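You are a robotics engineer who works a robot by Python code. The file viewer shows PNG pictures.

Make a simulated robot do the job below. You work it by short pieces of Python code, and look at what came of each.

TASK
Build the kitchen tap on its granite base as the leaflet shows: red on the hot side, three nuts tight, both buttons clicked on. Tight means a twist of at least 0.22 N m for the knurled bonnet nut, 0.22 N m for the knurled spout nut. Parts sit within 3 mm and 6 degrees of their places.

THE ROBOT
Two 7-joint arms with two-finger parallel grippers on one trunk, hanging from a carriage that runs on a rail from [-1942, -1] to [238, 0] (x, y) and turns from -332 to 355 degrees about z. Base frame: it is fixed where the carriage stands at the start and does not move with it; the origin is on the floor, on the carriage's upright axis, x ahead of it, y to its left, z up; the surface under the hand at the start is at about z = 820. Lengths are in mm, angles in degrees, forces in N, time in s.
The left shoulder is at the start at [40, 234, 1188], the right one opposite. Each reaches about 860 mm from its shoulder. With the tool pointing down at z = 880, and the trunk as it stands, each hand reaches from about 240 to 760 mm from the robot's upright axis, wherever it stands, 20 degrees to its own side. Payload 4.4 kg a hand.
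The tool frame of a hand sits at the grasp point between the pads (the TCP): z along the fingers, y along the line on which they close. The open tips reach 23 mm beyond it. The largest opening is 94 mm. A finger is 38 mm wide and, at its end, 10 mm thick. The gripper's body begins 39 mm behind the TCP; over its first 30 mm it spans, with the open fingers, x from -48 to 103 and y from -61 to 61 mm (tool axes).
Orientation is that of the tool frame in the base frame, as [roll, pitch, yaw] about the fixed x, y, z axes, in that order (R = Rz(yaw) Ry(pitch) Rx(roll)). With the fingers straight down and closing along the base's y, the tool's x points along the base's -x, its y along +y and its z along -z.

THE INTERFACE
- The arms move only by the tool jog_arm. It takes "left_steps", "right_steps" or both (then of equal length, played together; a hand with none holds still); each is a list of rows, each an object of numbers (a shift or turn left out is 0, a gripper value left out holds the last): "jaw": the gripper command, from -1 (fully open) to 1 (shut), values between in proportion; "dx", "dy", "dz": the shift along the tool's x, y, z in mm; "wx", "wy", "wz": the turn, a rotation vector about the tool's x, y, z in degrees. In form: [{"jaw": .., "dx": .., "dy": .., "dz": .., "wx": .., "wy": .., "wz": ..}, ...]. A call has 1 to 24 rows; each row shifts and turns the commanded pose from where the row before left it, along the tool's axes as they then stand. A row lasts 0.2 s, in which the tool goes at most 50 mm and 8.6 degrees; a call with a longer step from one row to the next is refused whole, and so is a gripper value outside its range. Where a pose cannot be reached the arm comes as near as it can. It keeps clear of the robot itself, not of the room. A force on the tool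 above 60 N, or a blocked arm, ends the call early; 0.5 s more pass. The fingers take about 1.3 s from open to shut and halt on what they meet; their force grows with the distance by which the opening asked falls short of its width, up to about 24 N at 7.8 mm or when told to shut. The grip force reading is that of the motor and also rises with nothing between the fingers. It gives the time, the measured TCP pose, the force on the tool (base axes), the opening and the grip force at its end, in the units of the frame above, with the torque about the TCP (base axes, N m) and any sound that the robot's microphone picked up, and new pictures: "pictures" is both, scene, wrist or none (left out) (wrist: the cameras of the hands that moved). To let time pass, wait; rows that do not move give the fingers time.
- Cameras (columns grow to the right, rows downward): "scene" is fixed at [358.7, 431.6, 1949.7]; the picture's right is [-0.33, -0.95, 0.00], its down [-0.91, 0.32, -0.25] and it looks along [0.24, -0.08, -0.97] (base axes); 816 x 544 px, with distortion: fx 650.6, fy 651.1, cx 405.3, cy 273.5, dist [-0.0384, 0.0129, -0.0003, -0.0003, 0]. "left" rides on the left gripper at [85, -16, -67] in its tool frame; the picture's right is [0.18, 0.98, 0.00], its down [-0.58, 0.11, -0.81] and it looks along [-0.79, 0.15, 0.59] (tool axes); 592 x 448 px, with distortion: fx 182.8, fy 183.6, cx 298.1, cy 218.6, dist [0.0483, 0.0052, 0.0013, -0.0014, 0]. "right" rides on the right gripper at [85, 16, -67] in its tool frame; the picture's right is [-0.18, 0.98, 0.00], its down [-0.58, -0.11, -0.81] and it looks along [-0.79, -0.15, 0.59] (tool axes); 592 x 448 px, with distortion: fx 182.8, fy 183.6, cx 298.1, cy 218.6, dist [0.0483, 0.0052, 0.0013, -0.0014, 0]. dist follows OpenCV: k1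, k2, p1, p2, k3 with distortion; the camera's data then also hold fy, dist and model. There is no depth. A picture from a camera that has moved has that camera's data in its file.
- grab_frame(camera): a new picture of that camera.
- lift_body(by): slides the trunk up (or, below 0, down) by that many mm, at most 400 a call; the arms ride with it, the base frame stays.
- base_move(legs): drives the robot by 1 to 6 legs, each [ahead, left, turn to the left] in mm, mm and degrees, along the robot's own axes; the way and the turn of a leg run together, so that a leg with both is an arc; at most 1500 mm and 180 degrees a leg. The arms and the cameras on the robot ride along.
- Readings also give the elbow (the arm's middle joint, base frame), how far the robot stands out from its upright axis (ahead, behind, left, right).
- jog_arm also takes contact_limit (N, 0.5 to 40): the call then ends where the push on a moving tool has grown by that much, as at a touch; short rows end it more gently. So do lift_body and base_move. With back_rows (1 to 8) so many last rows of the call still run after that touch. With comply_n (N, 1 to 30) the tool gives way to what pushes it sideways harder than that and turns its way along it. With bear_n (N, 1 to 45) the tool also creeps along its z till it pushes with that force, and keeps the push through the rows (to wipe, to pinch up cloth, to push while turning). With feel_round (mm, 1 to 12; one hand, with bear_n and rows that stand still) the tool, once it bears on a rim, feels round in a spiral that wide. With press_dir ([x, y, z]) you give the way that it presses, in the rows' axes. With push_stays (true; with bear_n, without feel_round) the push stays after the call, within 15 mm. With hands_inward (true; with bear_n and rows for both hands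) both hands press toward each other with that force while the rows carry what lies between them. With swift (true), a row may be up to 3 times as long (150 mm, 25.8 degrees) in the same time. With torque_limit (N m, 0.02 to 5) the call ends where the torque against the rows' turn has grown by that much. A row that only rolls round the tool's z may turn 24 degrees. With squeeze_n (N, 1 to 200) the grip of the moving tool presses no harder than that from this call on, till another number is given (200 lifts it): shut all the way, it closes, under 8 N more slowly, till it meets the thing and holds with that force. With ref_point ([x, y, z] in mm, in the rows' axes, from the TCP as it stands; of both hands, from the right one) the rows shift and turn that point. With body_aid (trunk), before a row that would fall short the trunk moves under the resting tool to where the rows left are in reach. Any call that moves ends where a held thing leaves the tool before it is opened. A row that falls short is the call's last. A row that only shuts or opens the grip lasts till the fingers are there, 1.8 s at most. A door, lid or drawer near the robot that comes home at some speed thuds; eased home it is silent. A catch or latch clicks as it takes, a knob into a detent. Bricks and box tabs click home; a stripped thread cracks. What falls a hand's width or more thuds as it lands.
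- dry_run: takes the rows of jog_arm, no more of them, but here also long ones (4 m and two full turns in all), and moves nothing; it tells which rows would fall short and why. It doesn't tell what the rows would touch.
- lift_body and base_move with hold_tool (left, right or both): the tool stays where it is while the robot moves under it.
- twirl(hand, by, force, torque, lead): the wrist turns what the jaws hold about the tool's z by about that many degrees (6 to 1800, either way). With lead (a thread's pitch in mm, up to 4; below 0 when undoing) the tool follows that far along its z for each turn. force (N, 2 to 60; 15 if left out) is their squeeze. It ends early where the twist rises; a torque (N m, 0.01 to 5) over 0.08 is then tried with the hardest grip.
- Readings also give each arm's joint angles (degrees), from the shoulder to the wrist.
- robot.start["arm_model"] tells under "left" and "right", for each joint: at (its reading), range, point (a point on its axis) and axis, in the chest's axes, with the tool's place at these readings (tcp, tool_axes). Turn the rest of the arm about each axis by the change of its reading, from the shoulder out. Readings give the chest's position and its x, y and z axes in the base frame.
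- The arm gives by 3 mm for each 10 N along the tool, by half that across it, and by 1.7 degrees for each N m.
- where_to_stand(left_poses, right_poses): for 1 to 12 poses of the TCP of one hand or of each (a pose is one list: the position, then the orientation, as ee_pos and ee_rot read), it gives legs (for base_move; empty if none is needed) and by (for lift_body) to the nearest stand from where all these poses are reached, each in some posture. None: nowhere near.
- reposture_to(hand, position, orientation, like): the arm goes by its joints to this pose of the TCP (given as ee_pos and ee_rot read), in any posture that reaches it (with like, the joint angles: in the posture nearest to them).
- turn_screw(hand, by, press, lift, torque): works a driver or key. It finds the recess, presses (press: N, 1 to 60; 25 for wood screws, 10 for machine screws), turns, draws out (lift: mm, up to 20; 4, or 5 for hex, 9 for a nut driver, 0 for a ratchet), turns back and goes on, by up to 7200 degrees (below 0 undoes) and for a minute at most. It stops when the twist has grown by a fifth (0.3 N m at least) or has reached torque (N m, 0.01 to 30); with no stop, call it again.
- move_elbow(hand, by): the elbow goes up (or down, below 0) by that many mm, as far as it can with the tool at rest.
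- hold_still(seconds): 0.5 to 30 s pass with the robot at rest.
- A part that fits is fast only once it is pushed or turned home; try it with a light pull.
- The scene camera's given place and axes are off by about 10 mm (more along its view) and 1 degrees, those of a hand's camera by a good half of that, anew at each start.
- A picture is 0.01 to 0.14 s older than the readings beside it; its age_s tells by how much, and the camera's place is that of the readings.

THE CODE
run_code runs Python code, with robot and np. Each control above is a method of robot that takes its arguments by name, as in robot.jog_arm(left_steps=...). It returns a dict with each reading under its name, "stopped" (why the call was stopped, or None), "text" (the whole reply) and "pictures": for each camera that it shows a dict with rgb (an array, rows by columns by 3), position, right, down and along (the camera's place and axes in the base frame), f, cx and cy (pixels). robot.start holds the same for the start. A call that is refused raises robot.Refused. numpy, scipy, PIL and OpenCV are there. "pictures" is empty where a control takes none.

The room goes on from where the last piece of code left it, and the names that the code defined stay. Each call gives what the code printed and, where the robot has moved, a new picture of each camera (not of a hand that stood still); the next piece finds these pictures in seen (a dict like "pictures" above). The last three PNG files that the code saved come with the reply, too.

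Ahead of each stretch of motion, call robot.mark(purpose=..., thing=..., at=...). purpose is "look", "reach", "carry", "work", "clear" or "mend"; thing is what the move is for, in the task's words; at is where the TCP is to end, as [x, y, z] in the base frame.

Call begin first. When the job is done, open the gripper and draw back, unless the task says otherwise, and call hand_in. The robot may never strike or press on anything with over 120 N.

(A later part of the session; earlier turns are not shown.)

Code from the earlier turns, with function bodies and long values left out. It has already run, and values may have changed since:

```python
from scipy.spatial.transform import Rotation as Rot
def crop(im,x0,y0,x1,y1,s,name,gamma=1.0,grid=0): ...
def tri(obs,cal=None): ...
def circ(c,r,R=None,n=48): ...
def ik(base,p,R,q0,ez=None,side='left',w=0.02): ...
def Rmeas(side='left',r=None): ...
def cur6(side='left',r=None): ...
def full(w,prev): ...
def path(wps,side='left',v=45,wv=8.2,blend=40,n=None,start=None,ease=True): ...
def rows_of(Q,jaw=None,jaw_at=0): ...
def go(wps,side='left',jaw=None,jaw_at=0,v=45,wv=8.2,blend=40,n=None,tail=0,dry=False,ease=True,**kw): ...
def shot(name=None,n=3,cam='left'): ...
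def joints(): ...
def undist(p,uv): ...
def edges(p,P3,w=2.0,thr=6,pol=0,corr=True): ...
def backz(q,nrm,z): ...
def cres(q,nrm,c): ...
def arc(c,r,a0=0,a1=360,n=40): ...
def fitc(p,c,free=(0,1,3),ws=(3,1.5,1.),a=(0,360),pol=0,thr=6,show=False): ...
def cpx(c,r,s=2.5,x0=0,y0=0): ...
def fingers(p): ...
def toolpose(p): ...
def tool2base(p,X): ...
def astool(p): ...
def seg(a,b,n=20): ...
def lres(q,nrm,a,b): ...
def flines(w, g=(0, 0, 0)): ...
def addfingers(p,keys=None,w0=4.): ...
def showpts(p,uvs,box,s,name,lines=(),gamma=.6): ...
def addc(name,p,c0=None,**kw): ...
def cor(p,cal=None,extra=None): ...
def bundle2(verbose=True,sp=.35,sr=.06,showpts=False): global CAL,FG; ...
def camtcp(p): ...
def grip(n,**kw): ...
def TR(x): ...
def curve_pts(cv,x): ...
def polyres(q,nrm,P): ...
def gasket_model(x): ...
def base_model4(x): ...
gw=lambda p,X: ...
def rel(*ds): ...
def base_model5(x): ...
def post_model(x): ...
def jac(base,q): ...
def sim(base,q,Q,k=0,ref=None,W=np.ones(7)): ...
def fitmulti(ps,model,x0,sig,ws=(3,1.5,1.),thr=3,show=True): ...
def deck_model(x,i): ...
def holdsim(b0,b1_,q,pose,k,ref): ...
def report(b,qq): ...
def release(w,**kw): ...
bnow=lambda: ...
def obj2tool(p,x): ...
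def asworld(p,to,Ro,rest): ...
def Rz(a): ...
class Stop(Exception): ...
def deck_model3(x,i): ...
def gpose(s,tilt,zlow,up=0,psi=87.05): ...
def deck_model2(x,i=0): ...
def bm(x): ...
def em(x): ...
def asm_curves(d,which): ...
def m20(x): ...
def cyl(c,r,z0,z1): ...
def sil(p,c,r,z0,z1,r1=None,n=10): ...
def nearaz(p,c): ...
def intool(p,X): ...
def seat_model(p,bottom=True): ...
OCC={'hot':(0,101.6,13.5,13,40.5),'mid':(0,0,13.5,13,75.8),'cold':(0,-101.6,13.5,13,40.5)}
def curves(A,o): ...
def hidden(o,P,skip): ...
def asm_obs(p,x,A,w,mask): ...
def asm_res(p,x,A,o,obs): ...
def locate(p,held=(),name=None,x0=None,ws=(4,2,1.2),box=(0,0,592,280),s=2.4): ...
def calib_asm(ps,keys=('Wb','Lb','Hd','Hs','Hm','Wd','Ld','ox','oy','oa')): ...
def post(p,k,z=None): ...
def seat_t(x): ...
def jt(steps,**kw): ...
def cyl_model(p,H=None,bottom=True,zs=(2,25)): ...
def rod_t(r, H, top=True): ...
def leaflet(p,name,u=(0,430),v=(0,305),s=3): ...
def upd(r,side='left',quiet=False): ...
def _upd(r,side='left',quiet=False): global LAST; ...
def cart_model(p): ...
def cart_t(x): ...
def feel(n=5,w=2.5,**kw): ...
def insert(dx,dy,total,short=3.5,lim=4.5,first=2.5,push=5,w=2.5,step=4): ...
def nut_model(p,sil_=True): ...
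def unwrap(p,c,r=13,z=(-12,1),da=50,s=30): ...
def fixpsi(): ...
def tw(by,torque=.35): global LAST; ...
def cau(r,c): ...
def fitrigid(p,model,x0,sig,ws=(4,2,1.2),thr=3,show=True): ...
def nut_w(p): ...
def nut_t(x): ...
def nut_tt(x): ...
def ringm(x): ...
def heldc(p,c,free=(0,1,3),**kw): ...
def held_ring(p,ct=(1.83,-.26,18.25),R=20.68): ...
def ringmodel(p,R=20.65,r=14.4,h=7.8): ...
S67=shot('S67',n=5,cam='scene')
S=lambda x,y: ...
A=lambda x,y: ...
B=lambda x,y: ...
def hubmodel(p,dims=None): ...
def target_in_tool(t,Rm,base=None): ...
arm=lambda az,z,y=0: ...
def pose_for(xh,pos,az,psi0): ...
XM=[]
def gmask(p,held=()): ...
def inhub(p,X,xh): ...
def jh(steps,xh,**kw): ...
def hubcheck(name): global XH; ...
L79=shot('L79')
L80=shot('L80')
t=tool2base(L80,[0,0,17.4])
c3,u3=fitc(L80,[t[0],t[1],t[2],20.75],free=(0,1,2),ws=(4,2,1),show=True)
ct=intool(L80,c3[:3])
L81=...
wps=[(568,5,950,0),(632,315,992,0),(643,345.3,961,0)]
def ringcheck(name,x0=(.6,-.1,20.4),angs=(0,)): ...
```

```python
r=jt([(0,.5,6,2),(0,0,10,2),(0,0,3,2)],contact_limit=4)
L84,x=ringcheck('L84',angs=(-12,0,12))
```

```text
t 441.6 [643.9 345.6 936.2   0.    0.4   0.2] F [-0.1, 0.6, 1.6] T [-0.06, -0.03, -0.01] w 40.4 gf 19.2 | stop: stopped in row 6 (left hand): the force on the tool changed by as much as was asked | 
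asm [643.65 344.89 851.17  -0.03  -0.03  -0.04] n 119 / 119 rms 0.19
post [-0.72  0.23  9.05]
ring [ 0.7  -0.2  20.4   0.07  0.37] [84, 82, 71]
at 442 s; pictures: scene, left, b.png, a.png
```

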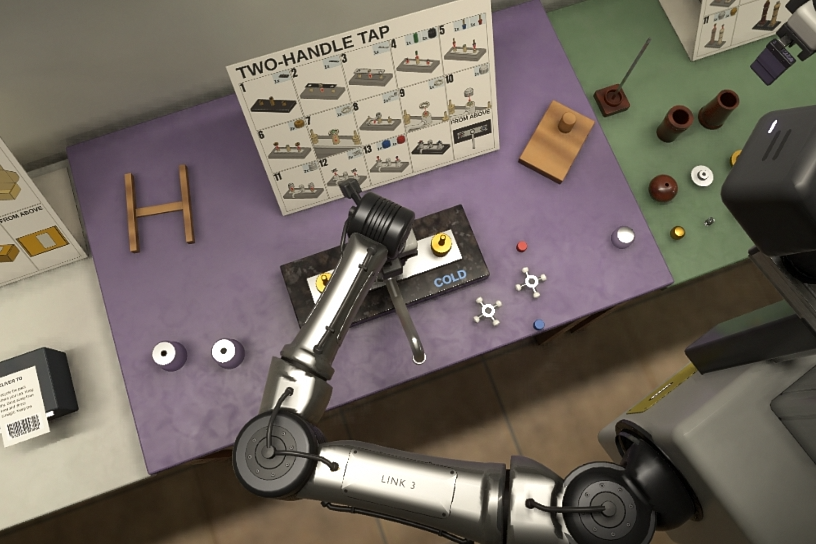

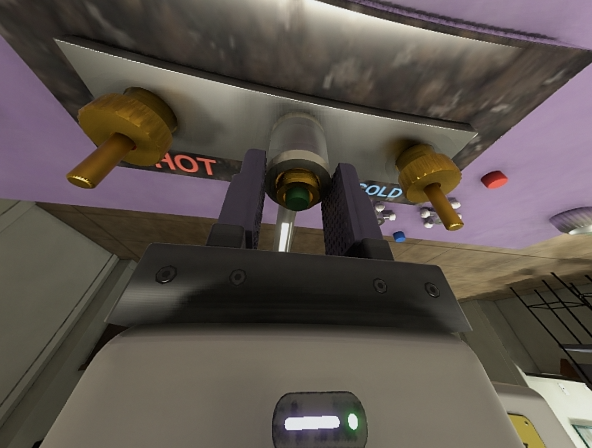

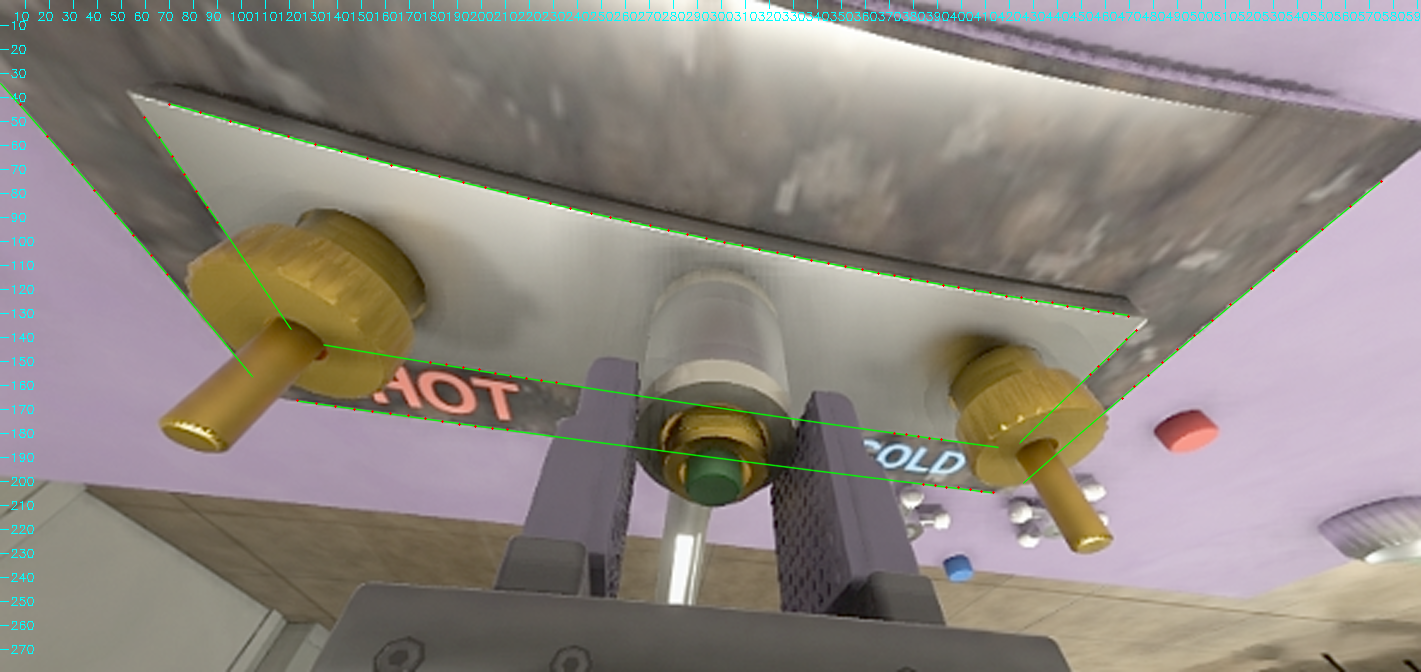

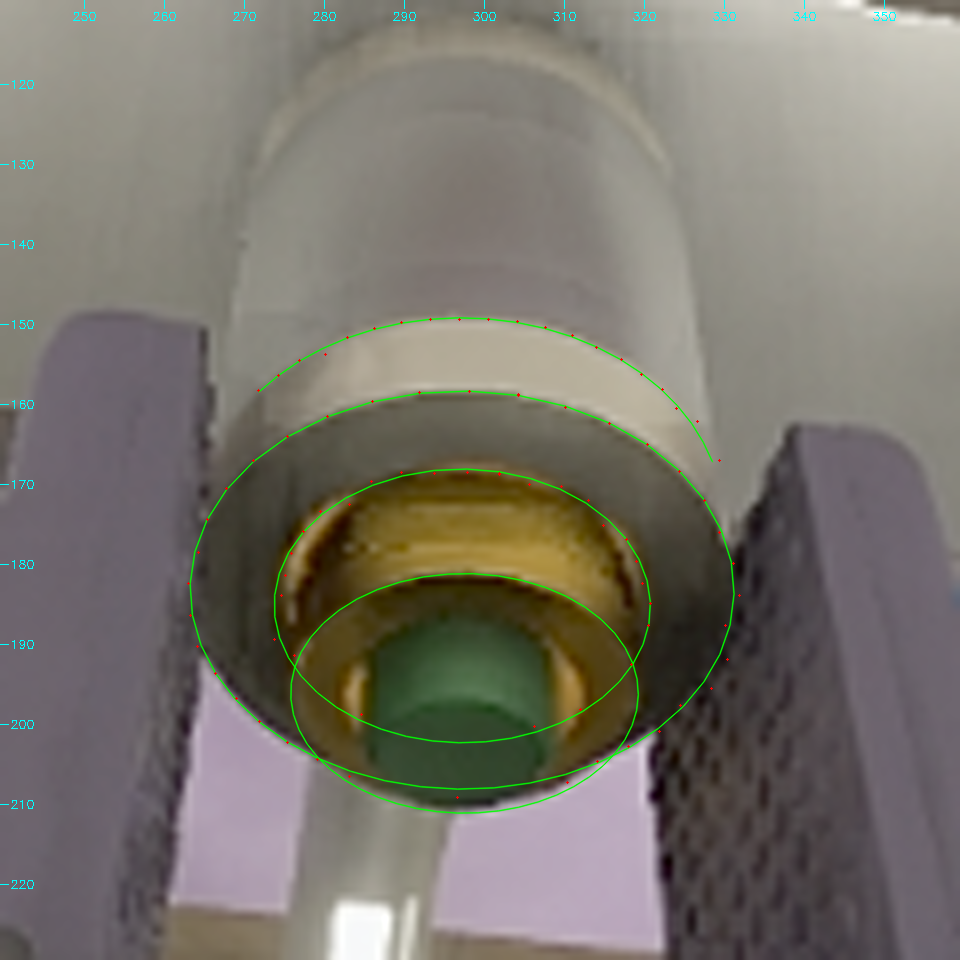

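```python
robot.mark(purpose='clear',thing='second white ring',at=[644,345,975])
release(50)
crop(L81,360,160,470,250,9,'a.png',.8)
crop(L79,350,145,450,235,9,'b.png',.8)
print(tri([(S67,S(876,747)),(L81,(421,226)),(L79,(405,207))]))
```

```text
t 442.4 [642.1 344.3 936.3  -0.1   0.4   0.2] F [-0.1, -0.1, -0.4] T [0.03, 0.03, -0.01] w 49.9 gf 0.1 | stop:  | 
[563.11 -82.37 846.07]
at 442 s; pictures: scene, left, a.png, b.png
```

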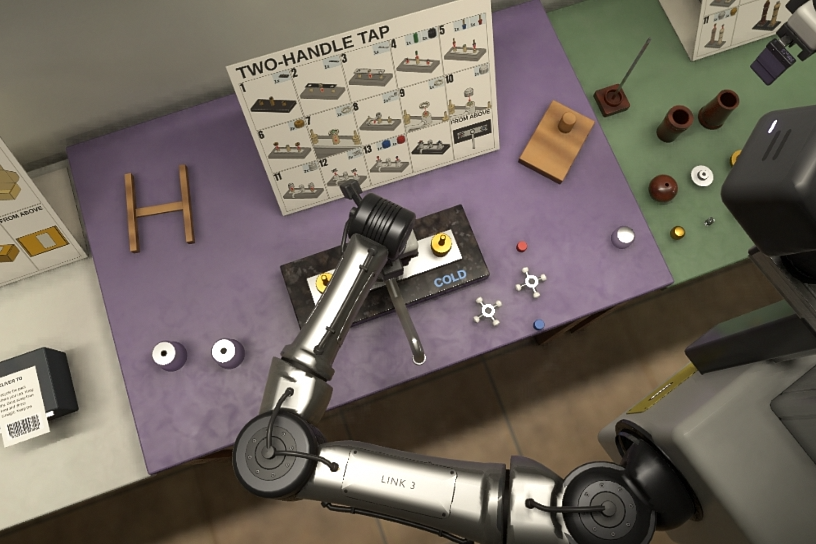

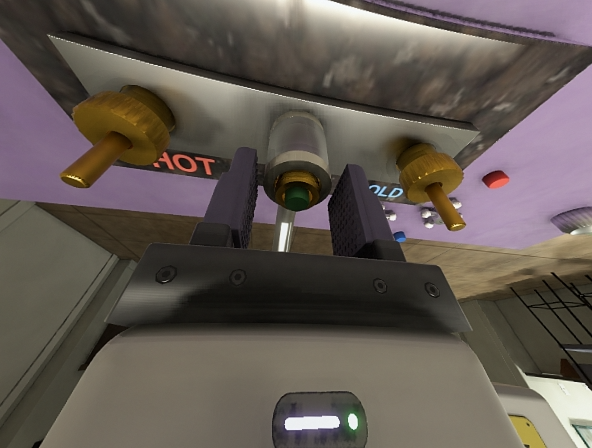

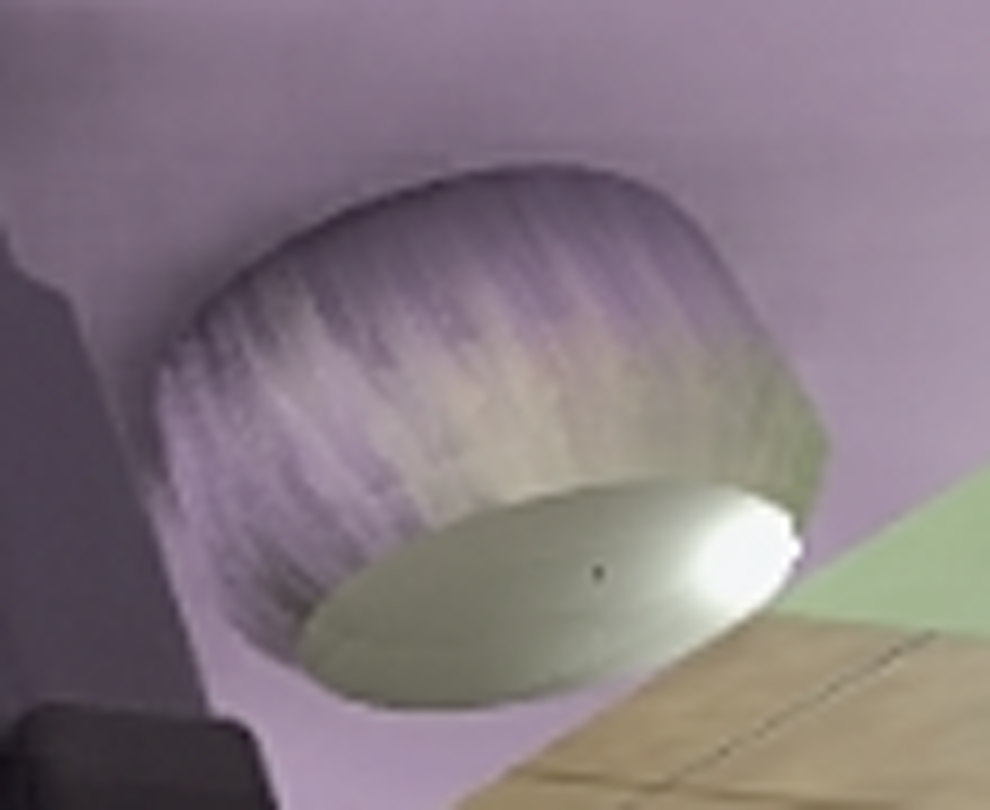

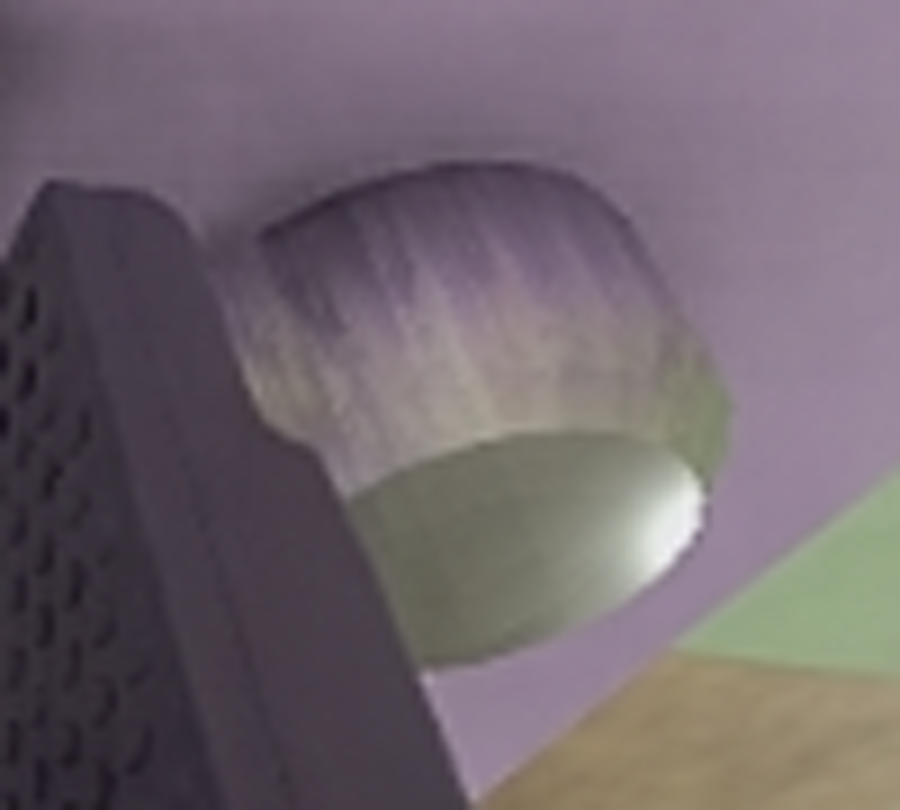

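```python
OCC['hub']=(0,0,22,13,68)
robot.mark(purpose='reach',thing='spout nut',at=[563,-82.4,847])
wps=[(642,344,985,0),(575,60,965,0),(563,-82.4,925,0),(563,-82.4,880,0)]
go(wps,jaw=58,jaw_at=3,blend=[20,60,30],v=42,dry=True)
go(wps,jaw=58,jaw_at=3,blend=[20,60,30],v=42); joints()
L85=shot('L85')
c,u=fitc(L85,[563,-82.4,846,15.5],ws=(6,3,1.5,1),thr=3,show=True); print(intool(L85,c[:3]))
showpts(L85,[u],(230,90,370,230),7,'a.png',[circ(c[:3],c[3]),circ([c[0],c[1],820.5],19.5),circ([c[0],c[1],840],19.5)])
```

```text
14 rows: every row is in reach
t 445.7 [566.2 -81.6 879.6   0.5  -0.2  -0.2] F [0.2, 0.3, 0.2] T [-0.02, -0.01, 0.01] w 58.0 gf 0.0 | stop:  | 
[68.7, -7.6, -96.3, 100.8, 68.8, -90.6, -85.1] elbow [560.2, 245.9, 1047.9] chest [234.5, -0.5, 1184.4] [237.6, -1.2, 14.8]
fit [563.69 -81.19 846.    14.83] n 40 / 40 rms 0.16
[-3.56 -0.23 32.6 ]
at 446 s; pictures: scene, left, a.png
```

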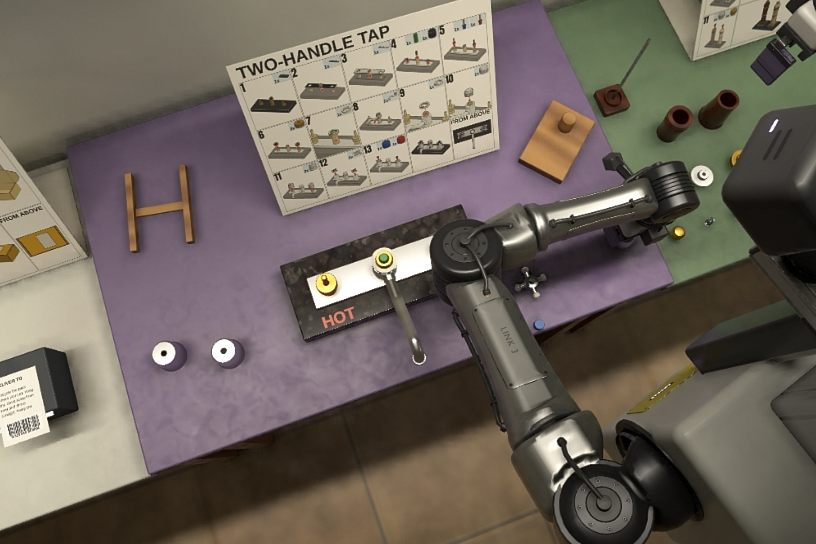

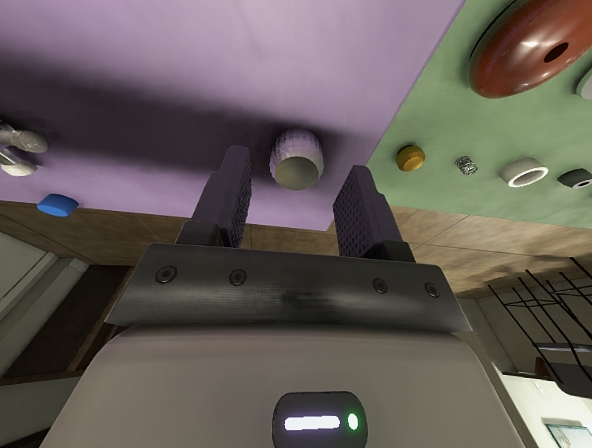

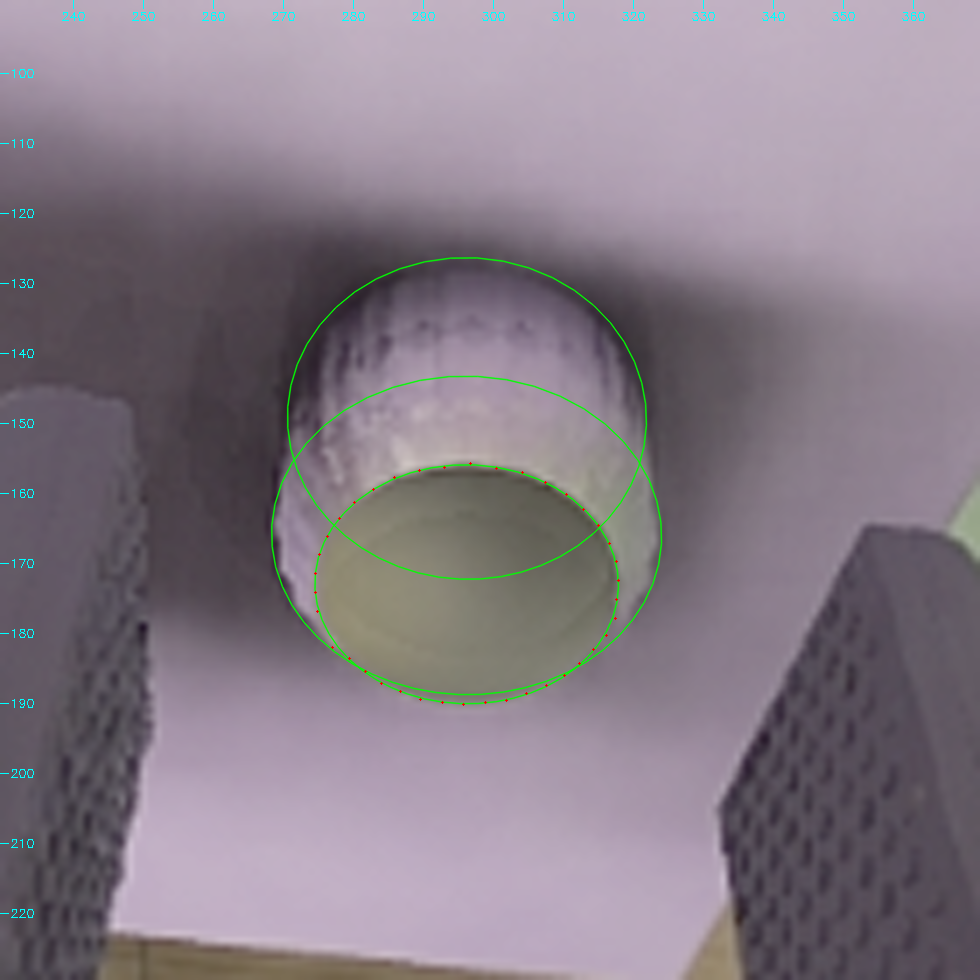

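```python
jt([(-3.5,-.1,30.3,3)])
L86=shot('L86')
t=tool2base(L86,[0,0,2.3]); c,u=fitc(L86,[t[0],t[1],846,14.83],ws=(5,3,1.5,1),thr=3,show=True); ct=intool(L86,c[:3]); print(ct)
c3,u3=fitc(L86,[c[0],c[1],846,14.83],free=(0,1,2),ws=(2,1),thr=3,show=True); print(intool(L86,c3[:3]))
az=nearaz(L86,c[:3]); cb,ub=fitc(L86,[c[0],c[1],821,19.],free=(2,),a=(az-50,az+50),ws=(2,1.2),thr=2,show=True)
showpts(L86,[u,ub],(230,110,370,250),7,'a.png',[circ(c[:3],c[3]),circ(cb[:3],19),circ([c[0],c[1],840],19)])
```

```text
t 446.6 [560.  -81.3 850.5   0.5  -0.3  -0.2] F [0.6, -0.8, 0.3] T [0.0, 0.02, 0.02] w 58.0 gf 0.2 | stop:  | 
fit [562.89 -81.6  846.    14.7 ] n 40 / 41 rms 0.16
[ 2.2  -0.89  3.38]
fit [562.2  -81.72 845.39  14.83] n 40 / 41 rms 0.16
[ 1.5  -0.77  3.99]
fit [562.89 -81.6  822.17  19.  ] n 28 / 36 rms 0.35
at 447 s; pictures: scene, left, a.png
```

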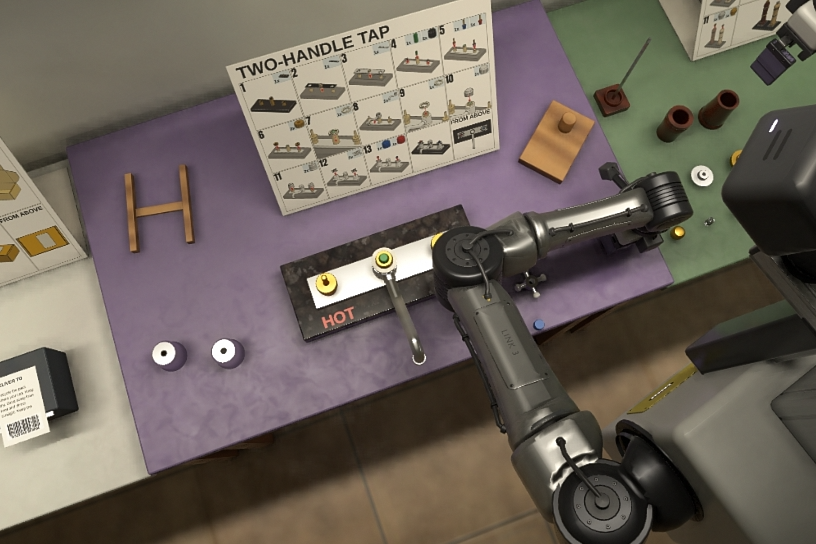

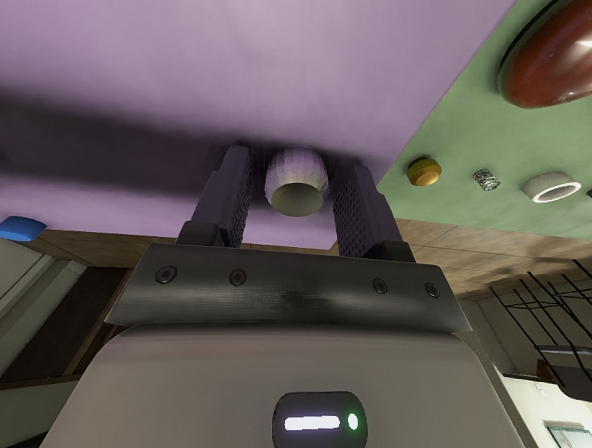

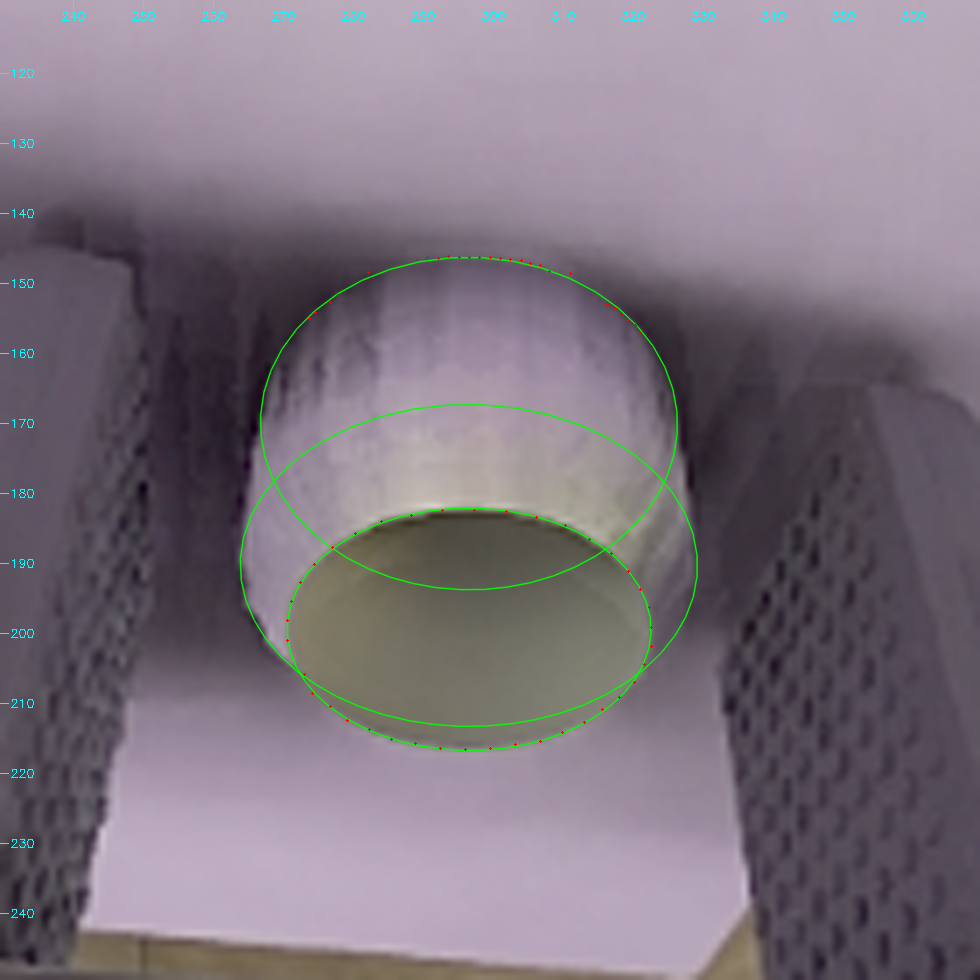

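```python
grip(20)
L87=shot('L87')
def nutmodel(p,dims=None):
    def model(x):
        R,r,h,hc=x[5:9] if dims is None else dims
        Rm=Rot.from_euler('xy',x[3:5],degrees=True).as_matrix()
        f=lambda P: tool2base(p,P@Rm.T+x[:3])
        cam=Rm.T@(intool(p,cor(p)['position'])-x[:3]); az=np.degrees(np.arctan2(cam[1],cam[0])); b=np.degrees(np.arccos(R/np.hypot(*cam[:2])))
        out=[(f(arc([0,0,0],r)),0),(f(arc([0,0,h],R,az-60,az+60,20)),0)]
        for s in (1,-1):
            a=np.radians(az+s*b); out.append((f(seg([R*np.cos(a),R*np.sin(a),hc+1],[R*np.cos(a),R*np.sin(a),h-2],12)),0))
        return out
    return model
M=nutmodel(L86); x,U=fitrigid(L86,M,[1.5,-.8,4,0,0,18.8,14.83,24,6],[2,1,.01,.4,.4,1,1,2,.01],ws=(2,1.5,1.2),thr=2)
showpts(L86,U,(230,110,370,250),7,'b.png',[P for P,_ in M(x)])
ND=x[5:9].copy(); M=nutmodel(L87,ND); x,U=fitrigid(L87,M,[1.5,-.2,4,0,0],[2,1,1,1,1],ws=(2,1.5,1.2),thr=2)
showpts(L87,U,(230,110,370,250),7,'a.png',[P for P,_ in M(x)])
```

```text
t 448.0 [560.1 -81.1 850.6   0.3  -0.1  -0.3] F [0.2, 0.7, -0.5] T [-0.01, 0.01, -0.02] w 37.3 gf 18.8 | stop:  | 
rigid [ 1.48 -0.81  4.    0.12  0.05 19.08 14.82 23.99  6.  ] n 80 / 83 rms 0.24
rigid [ 1.28 -0.14  4.26  0.01  0.07] n 78 / 85 rms 0.30
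at 448 s; pictures: scene, left, b.png, a.png
```

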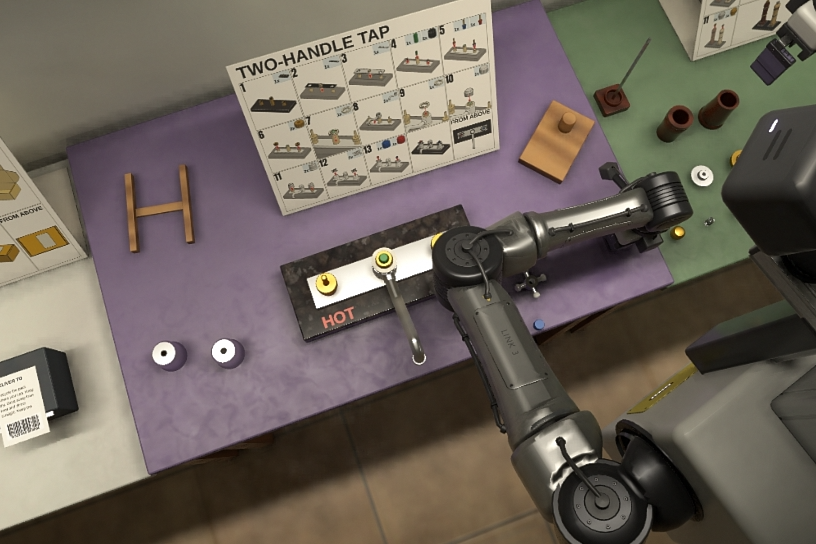

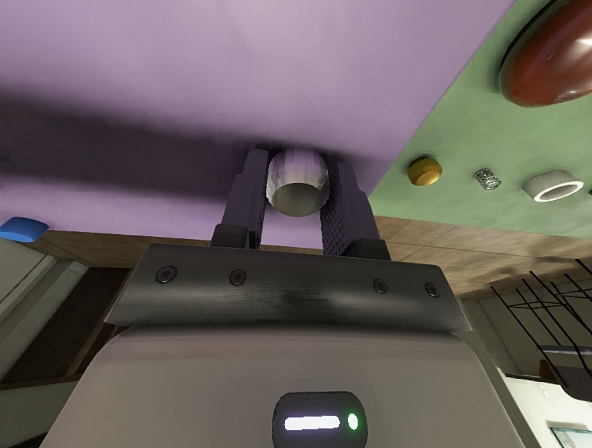

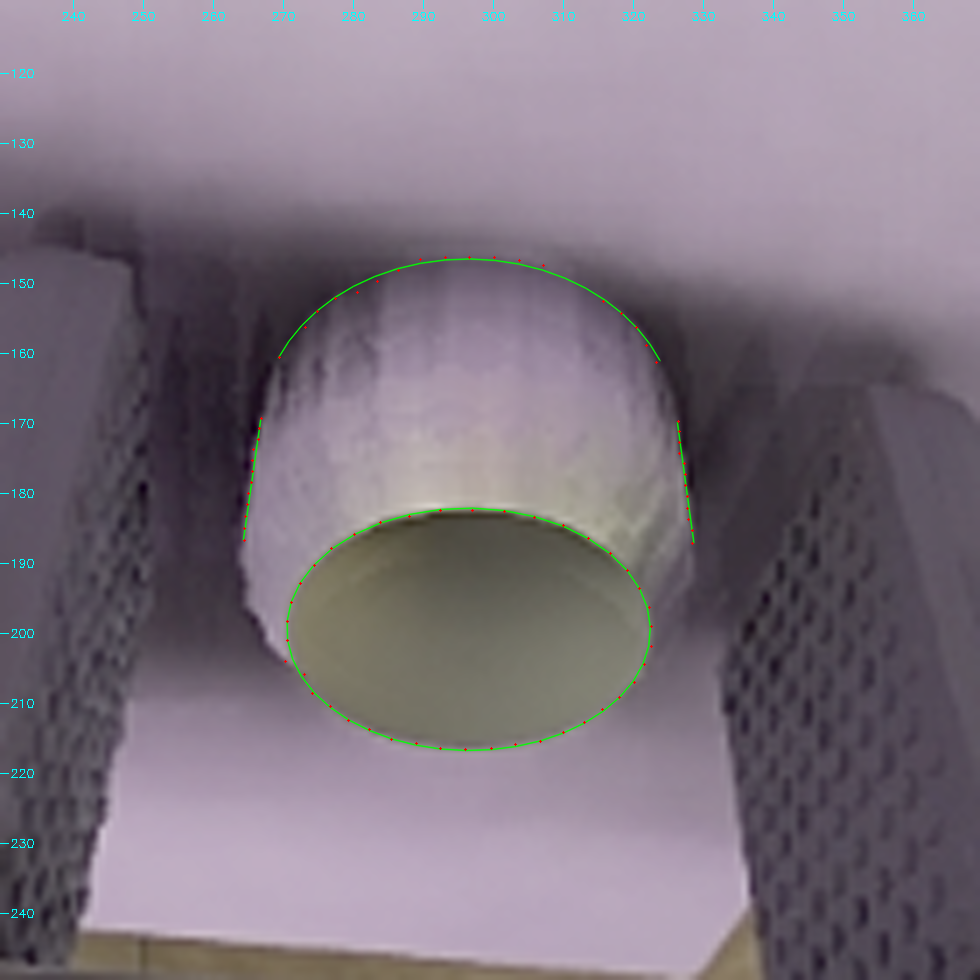

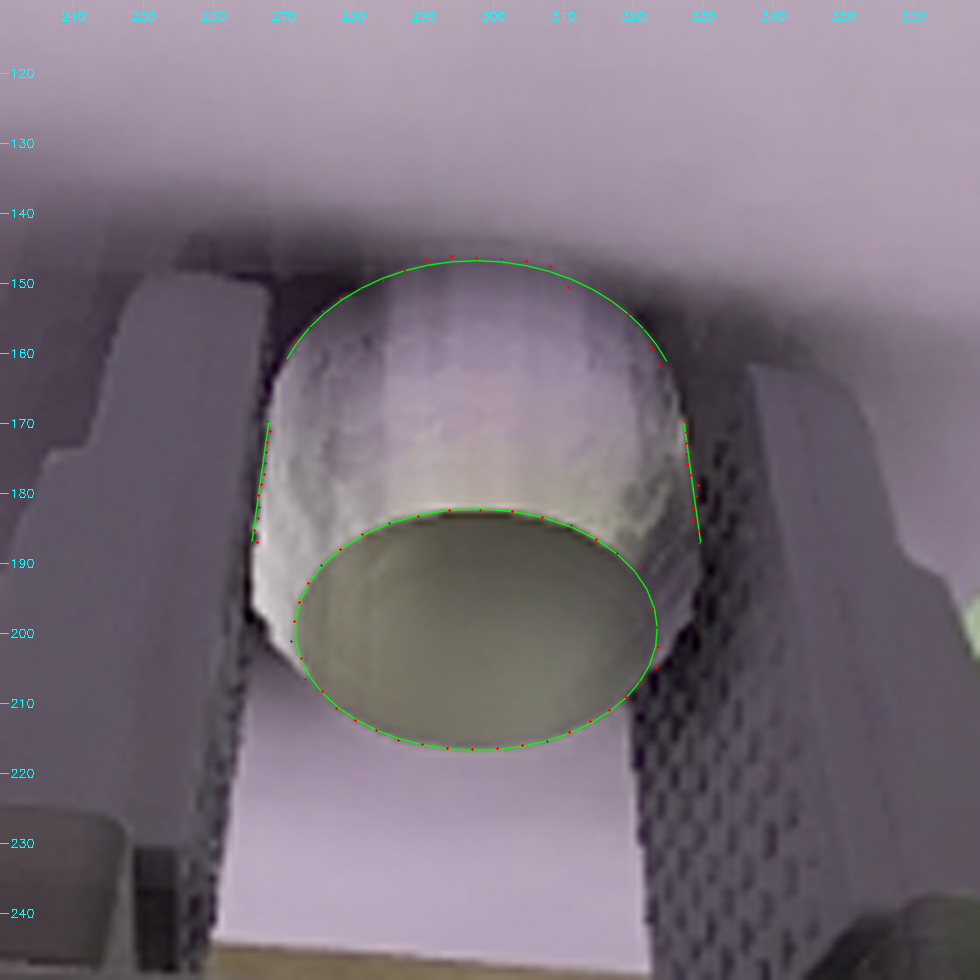

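```python
robot.mark(purpose='carry',thing='spout nut',at=[642.3,345.3,953])
wps=[(562,-72,955,0),(630,312,997,0),(642.3,345.3,965,0)]
go(wps,blend=[60,22],v=42); joints()
XN=np.array([1.4,-.14,4.1,0,0])
def nutcheck(name,angs=(0,),x0=None):
    p=shot(name); XM[:]=[np.array([[x,y,z] for x in(-25,-190) for y in(-11,11) for z in (0,75)],float)+[0,0,p['r']['left_ee_pos'][2]-953]]
    x0=XN if x0 is None else np.array(x0,float)
    locate(p,held=[(x0[0],x0[1],20,x0[2],x0[2]+25)],name='b.png'); XM[:]=[]
    m=post(p,'mid'); print('post',intool(p,m))
    M=nutmodel(p,ND)
    res=[fitrigid(p,M,list(x0[:3])+[0,a],[1.5,1,.7,2,6],ws=(3,2,1.2),thr=2,show=False) for a in angs]
    x,U=max(res,key=lambda t:sum(len(u) for u in t[1])); print('nut',x,[sum(len(u) for u in t[1]) for t in res])
    showpts(p,U,(235,110,365,240),7,'a.png',[P for P,_ in M(x)]+[circ(m,13)])
    return p,x
L88,x=nutcheck('L88')
```

```text
t 451.4 [643.6 344.6 964.5  -0.3  -0.3   0.2] F [-0.9, -0.1, 0.0] T [0.04, 0.0, -0.01] w 37.2 gf 17.2 | stop:  | 
[76.5, 49.1, -81.9, 111.1, 81.1, -91.5, -134.0] elbow [399.5, 558.2, 1125.4] chest [234.4, -0.3, 1184.4] [237.6, -1.2, 14.8]
asm [643.79 344.44 851.04   0.01  -0.05   0.  ] n 142 / 142 rms 0.16
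post [-1.22  0.09 38.44]
nut [ 1.79 -0.27  4.97  0.32  0.03] [79]
at 451 s; pictures: scene, left, b.png, a.png
```

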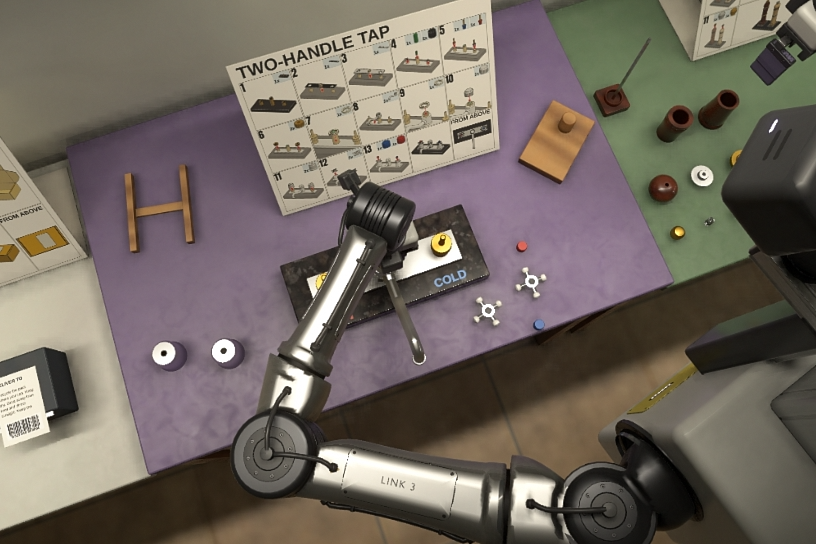

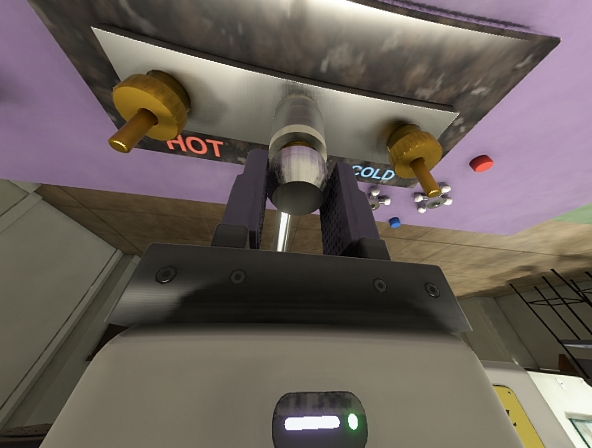

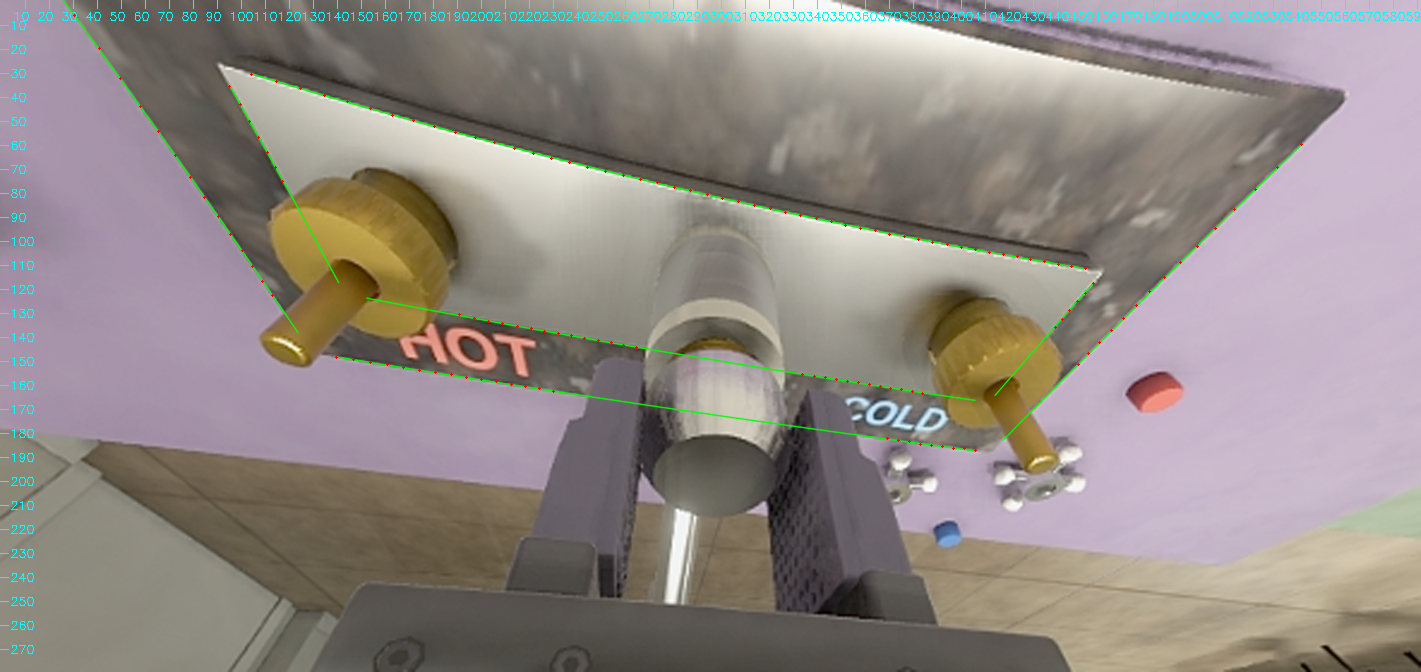

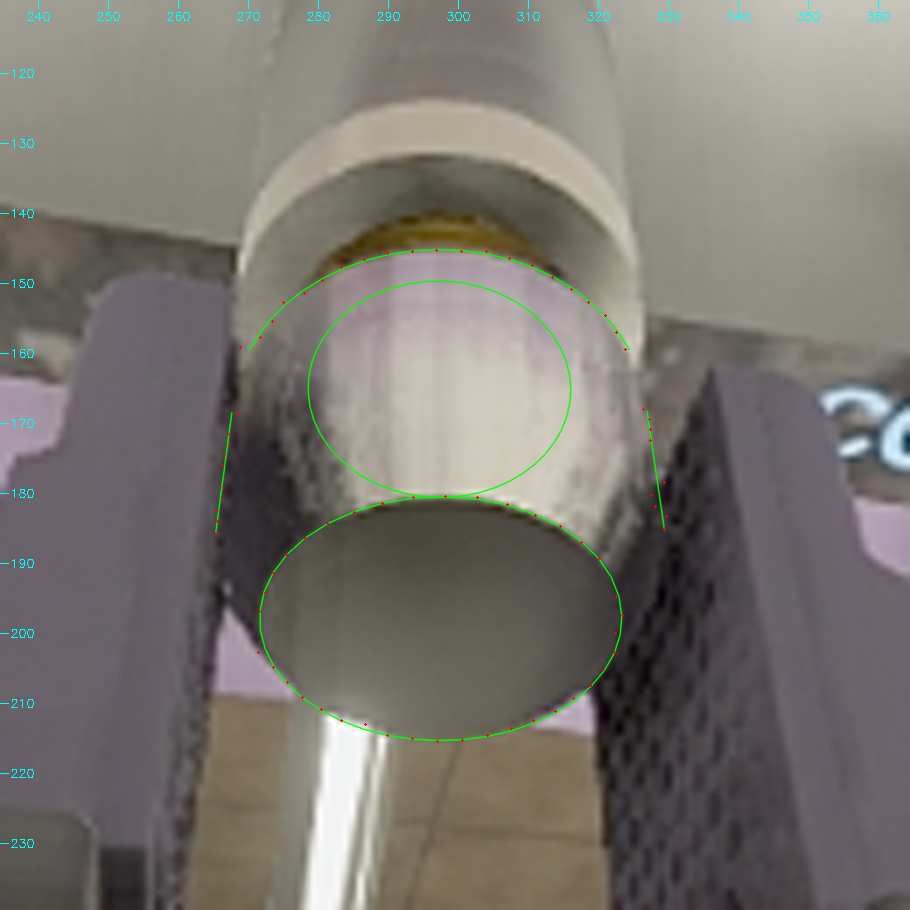

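```python
XN=np.array([1.6,-.25,5.2,0,0])
jt([(-2.7,.3,7.2,2)])
L89,x=nutcheck('L89')
```

```text
t 452.1 [641.6 343.5 958.5  -0.3  -0.3   0.2] F [-1.7, -0.3, -0.5] T [-0.03, -0.01, -0.03] w 37.2 gf 18.3 | stop:  | 
asm [644.01 344.81 850.67   0.03  -0.02   0.1 ] n 133 / 133 rms 0.19
post [ 0.51 -1.44 31.71]
nut [ 1.6  -0.26  5.22  0.31  0.08] [78]
at 452 s; pictures: scene, left, b.png, a.png
```

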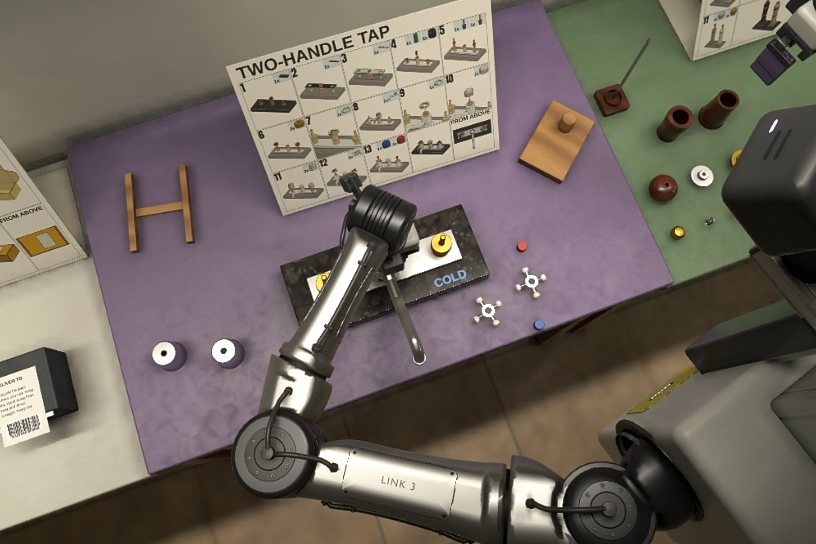

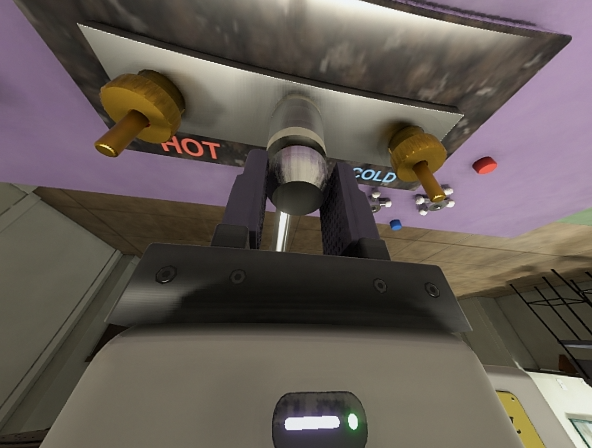

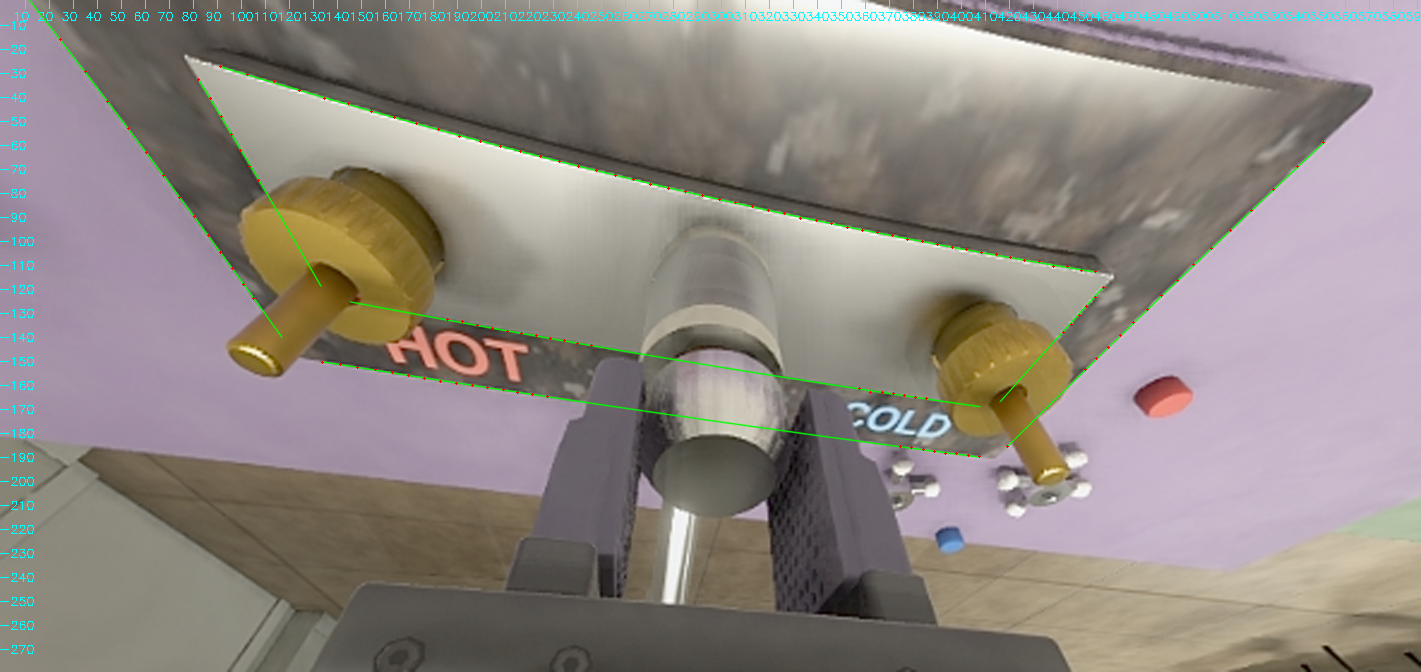

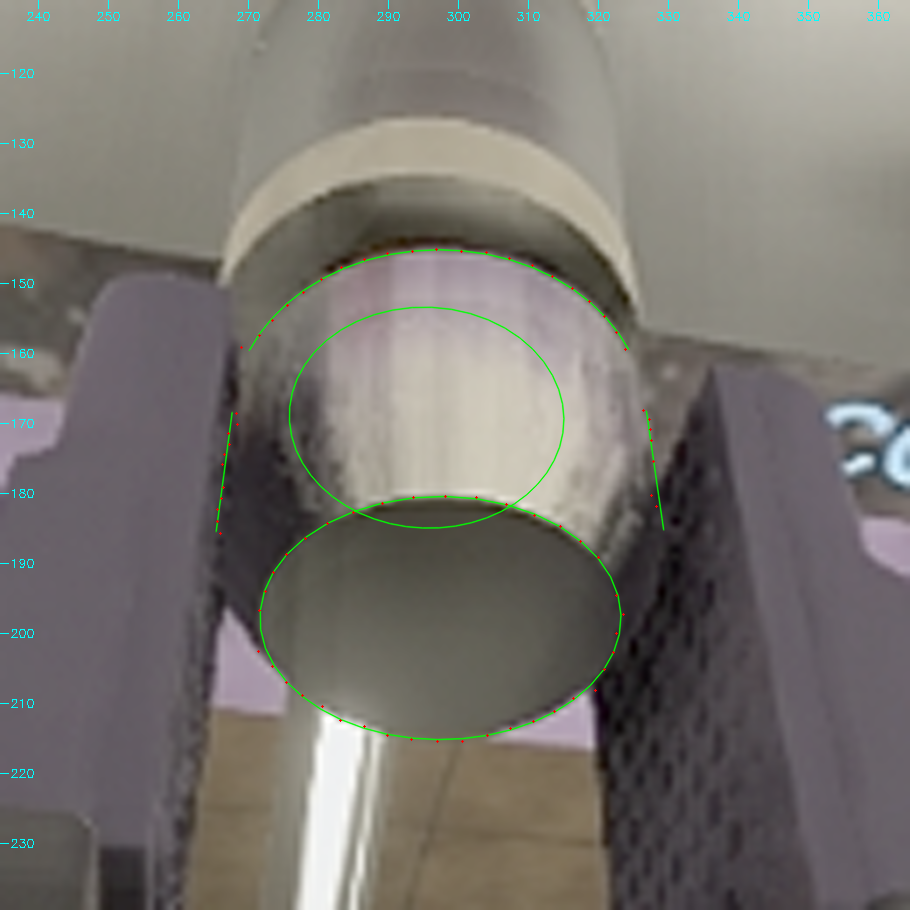

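```python
jt([(-1.0,-.9,1.5,1)])
L90,x=nutcheck('L90')
```

```text
t 453.2 [639.9 344.7 958.2  -0.3  -0.1   0.2] F [0.8, 0.4, 2.5] T [0.01, -0.1, 0.0] w 37.2 gf 17.8 | stop:  | 
asm [641.78 345.27 851.25   0.02  -0.17   0.02] n 133 / 133 rms 0.16
post [ 1.83 -0.76 30.84]
nut [ 1.6  -0.26  5.2   0.33  0.21] [78]
at 453 s; pictures: scene, b.png, a.png
```

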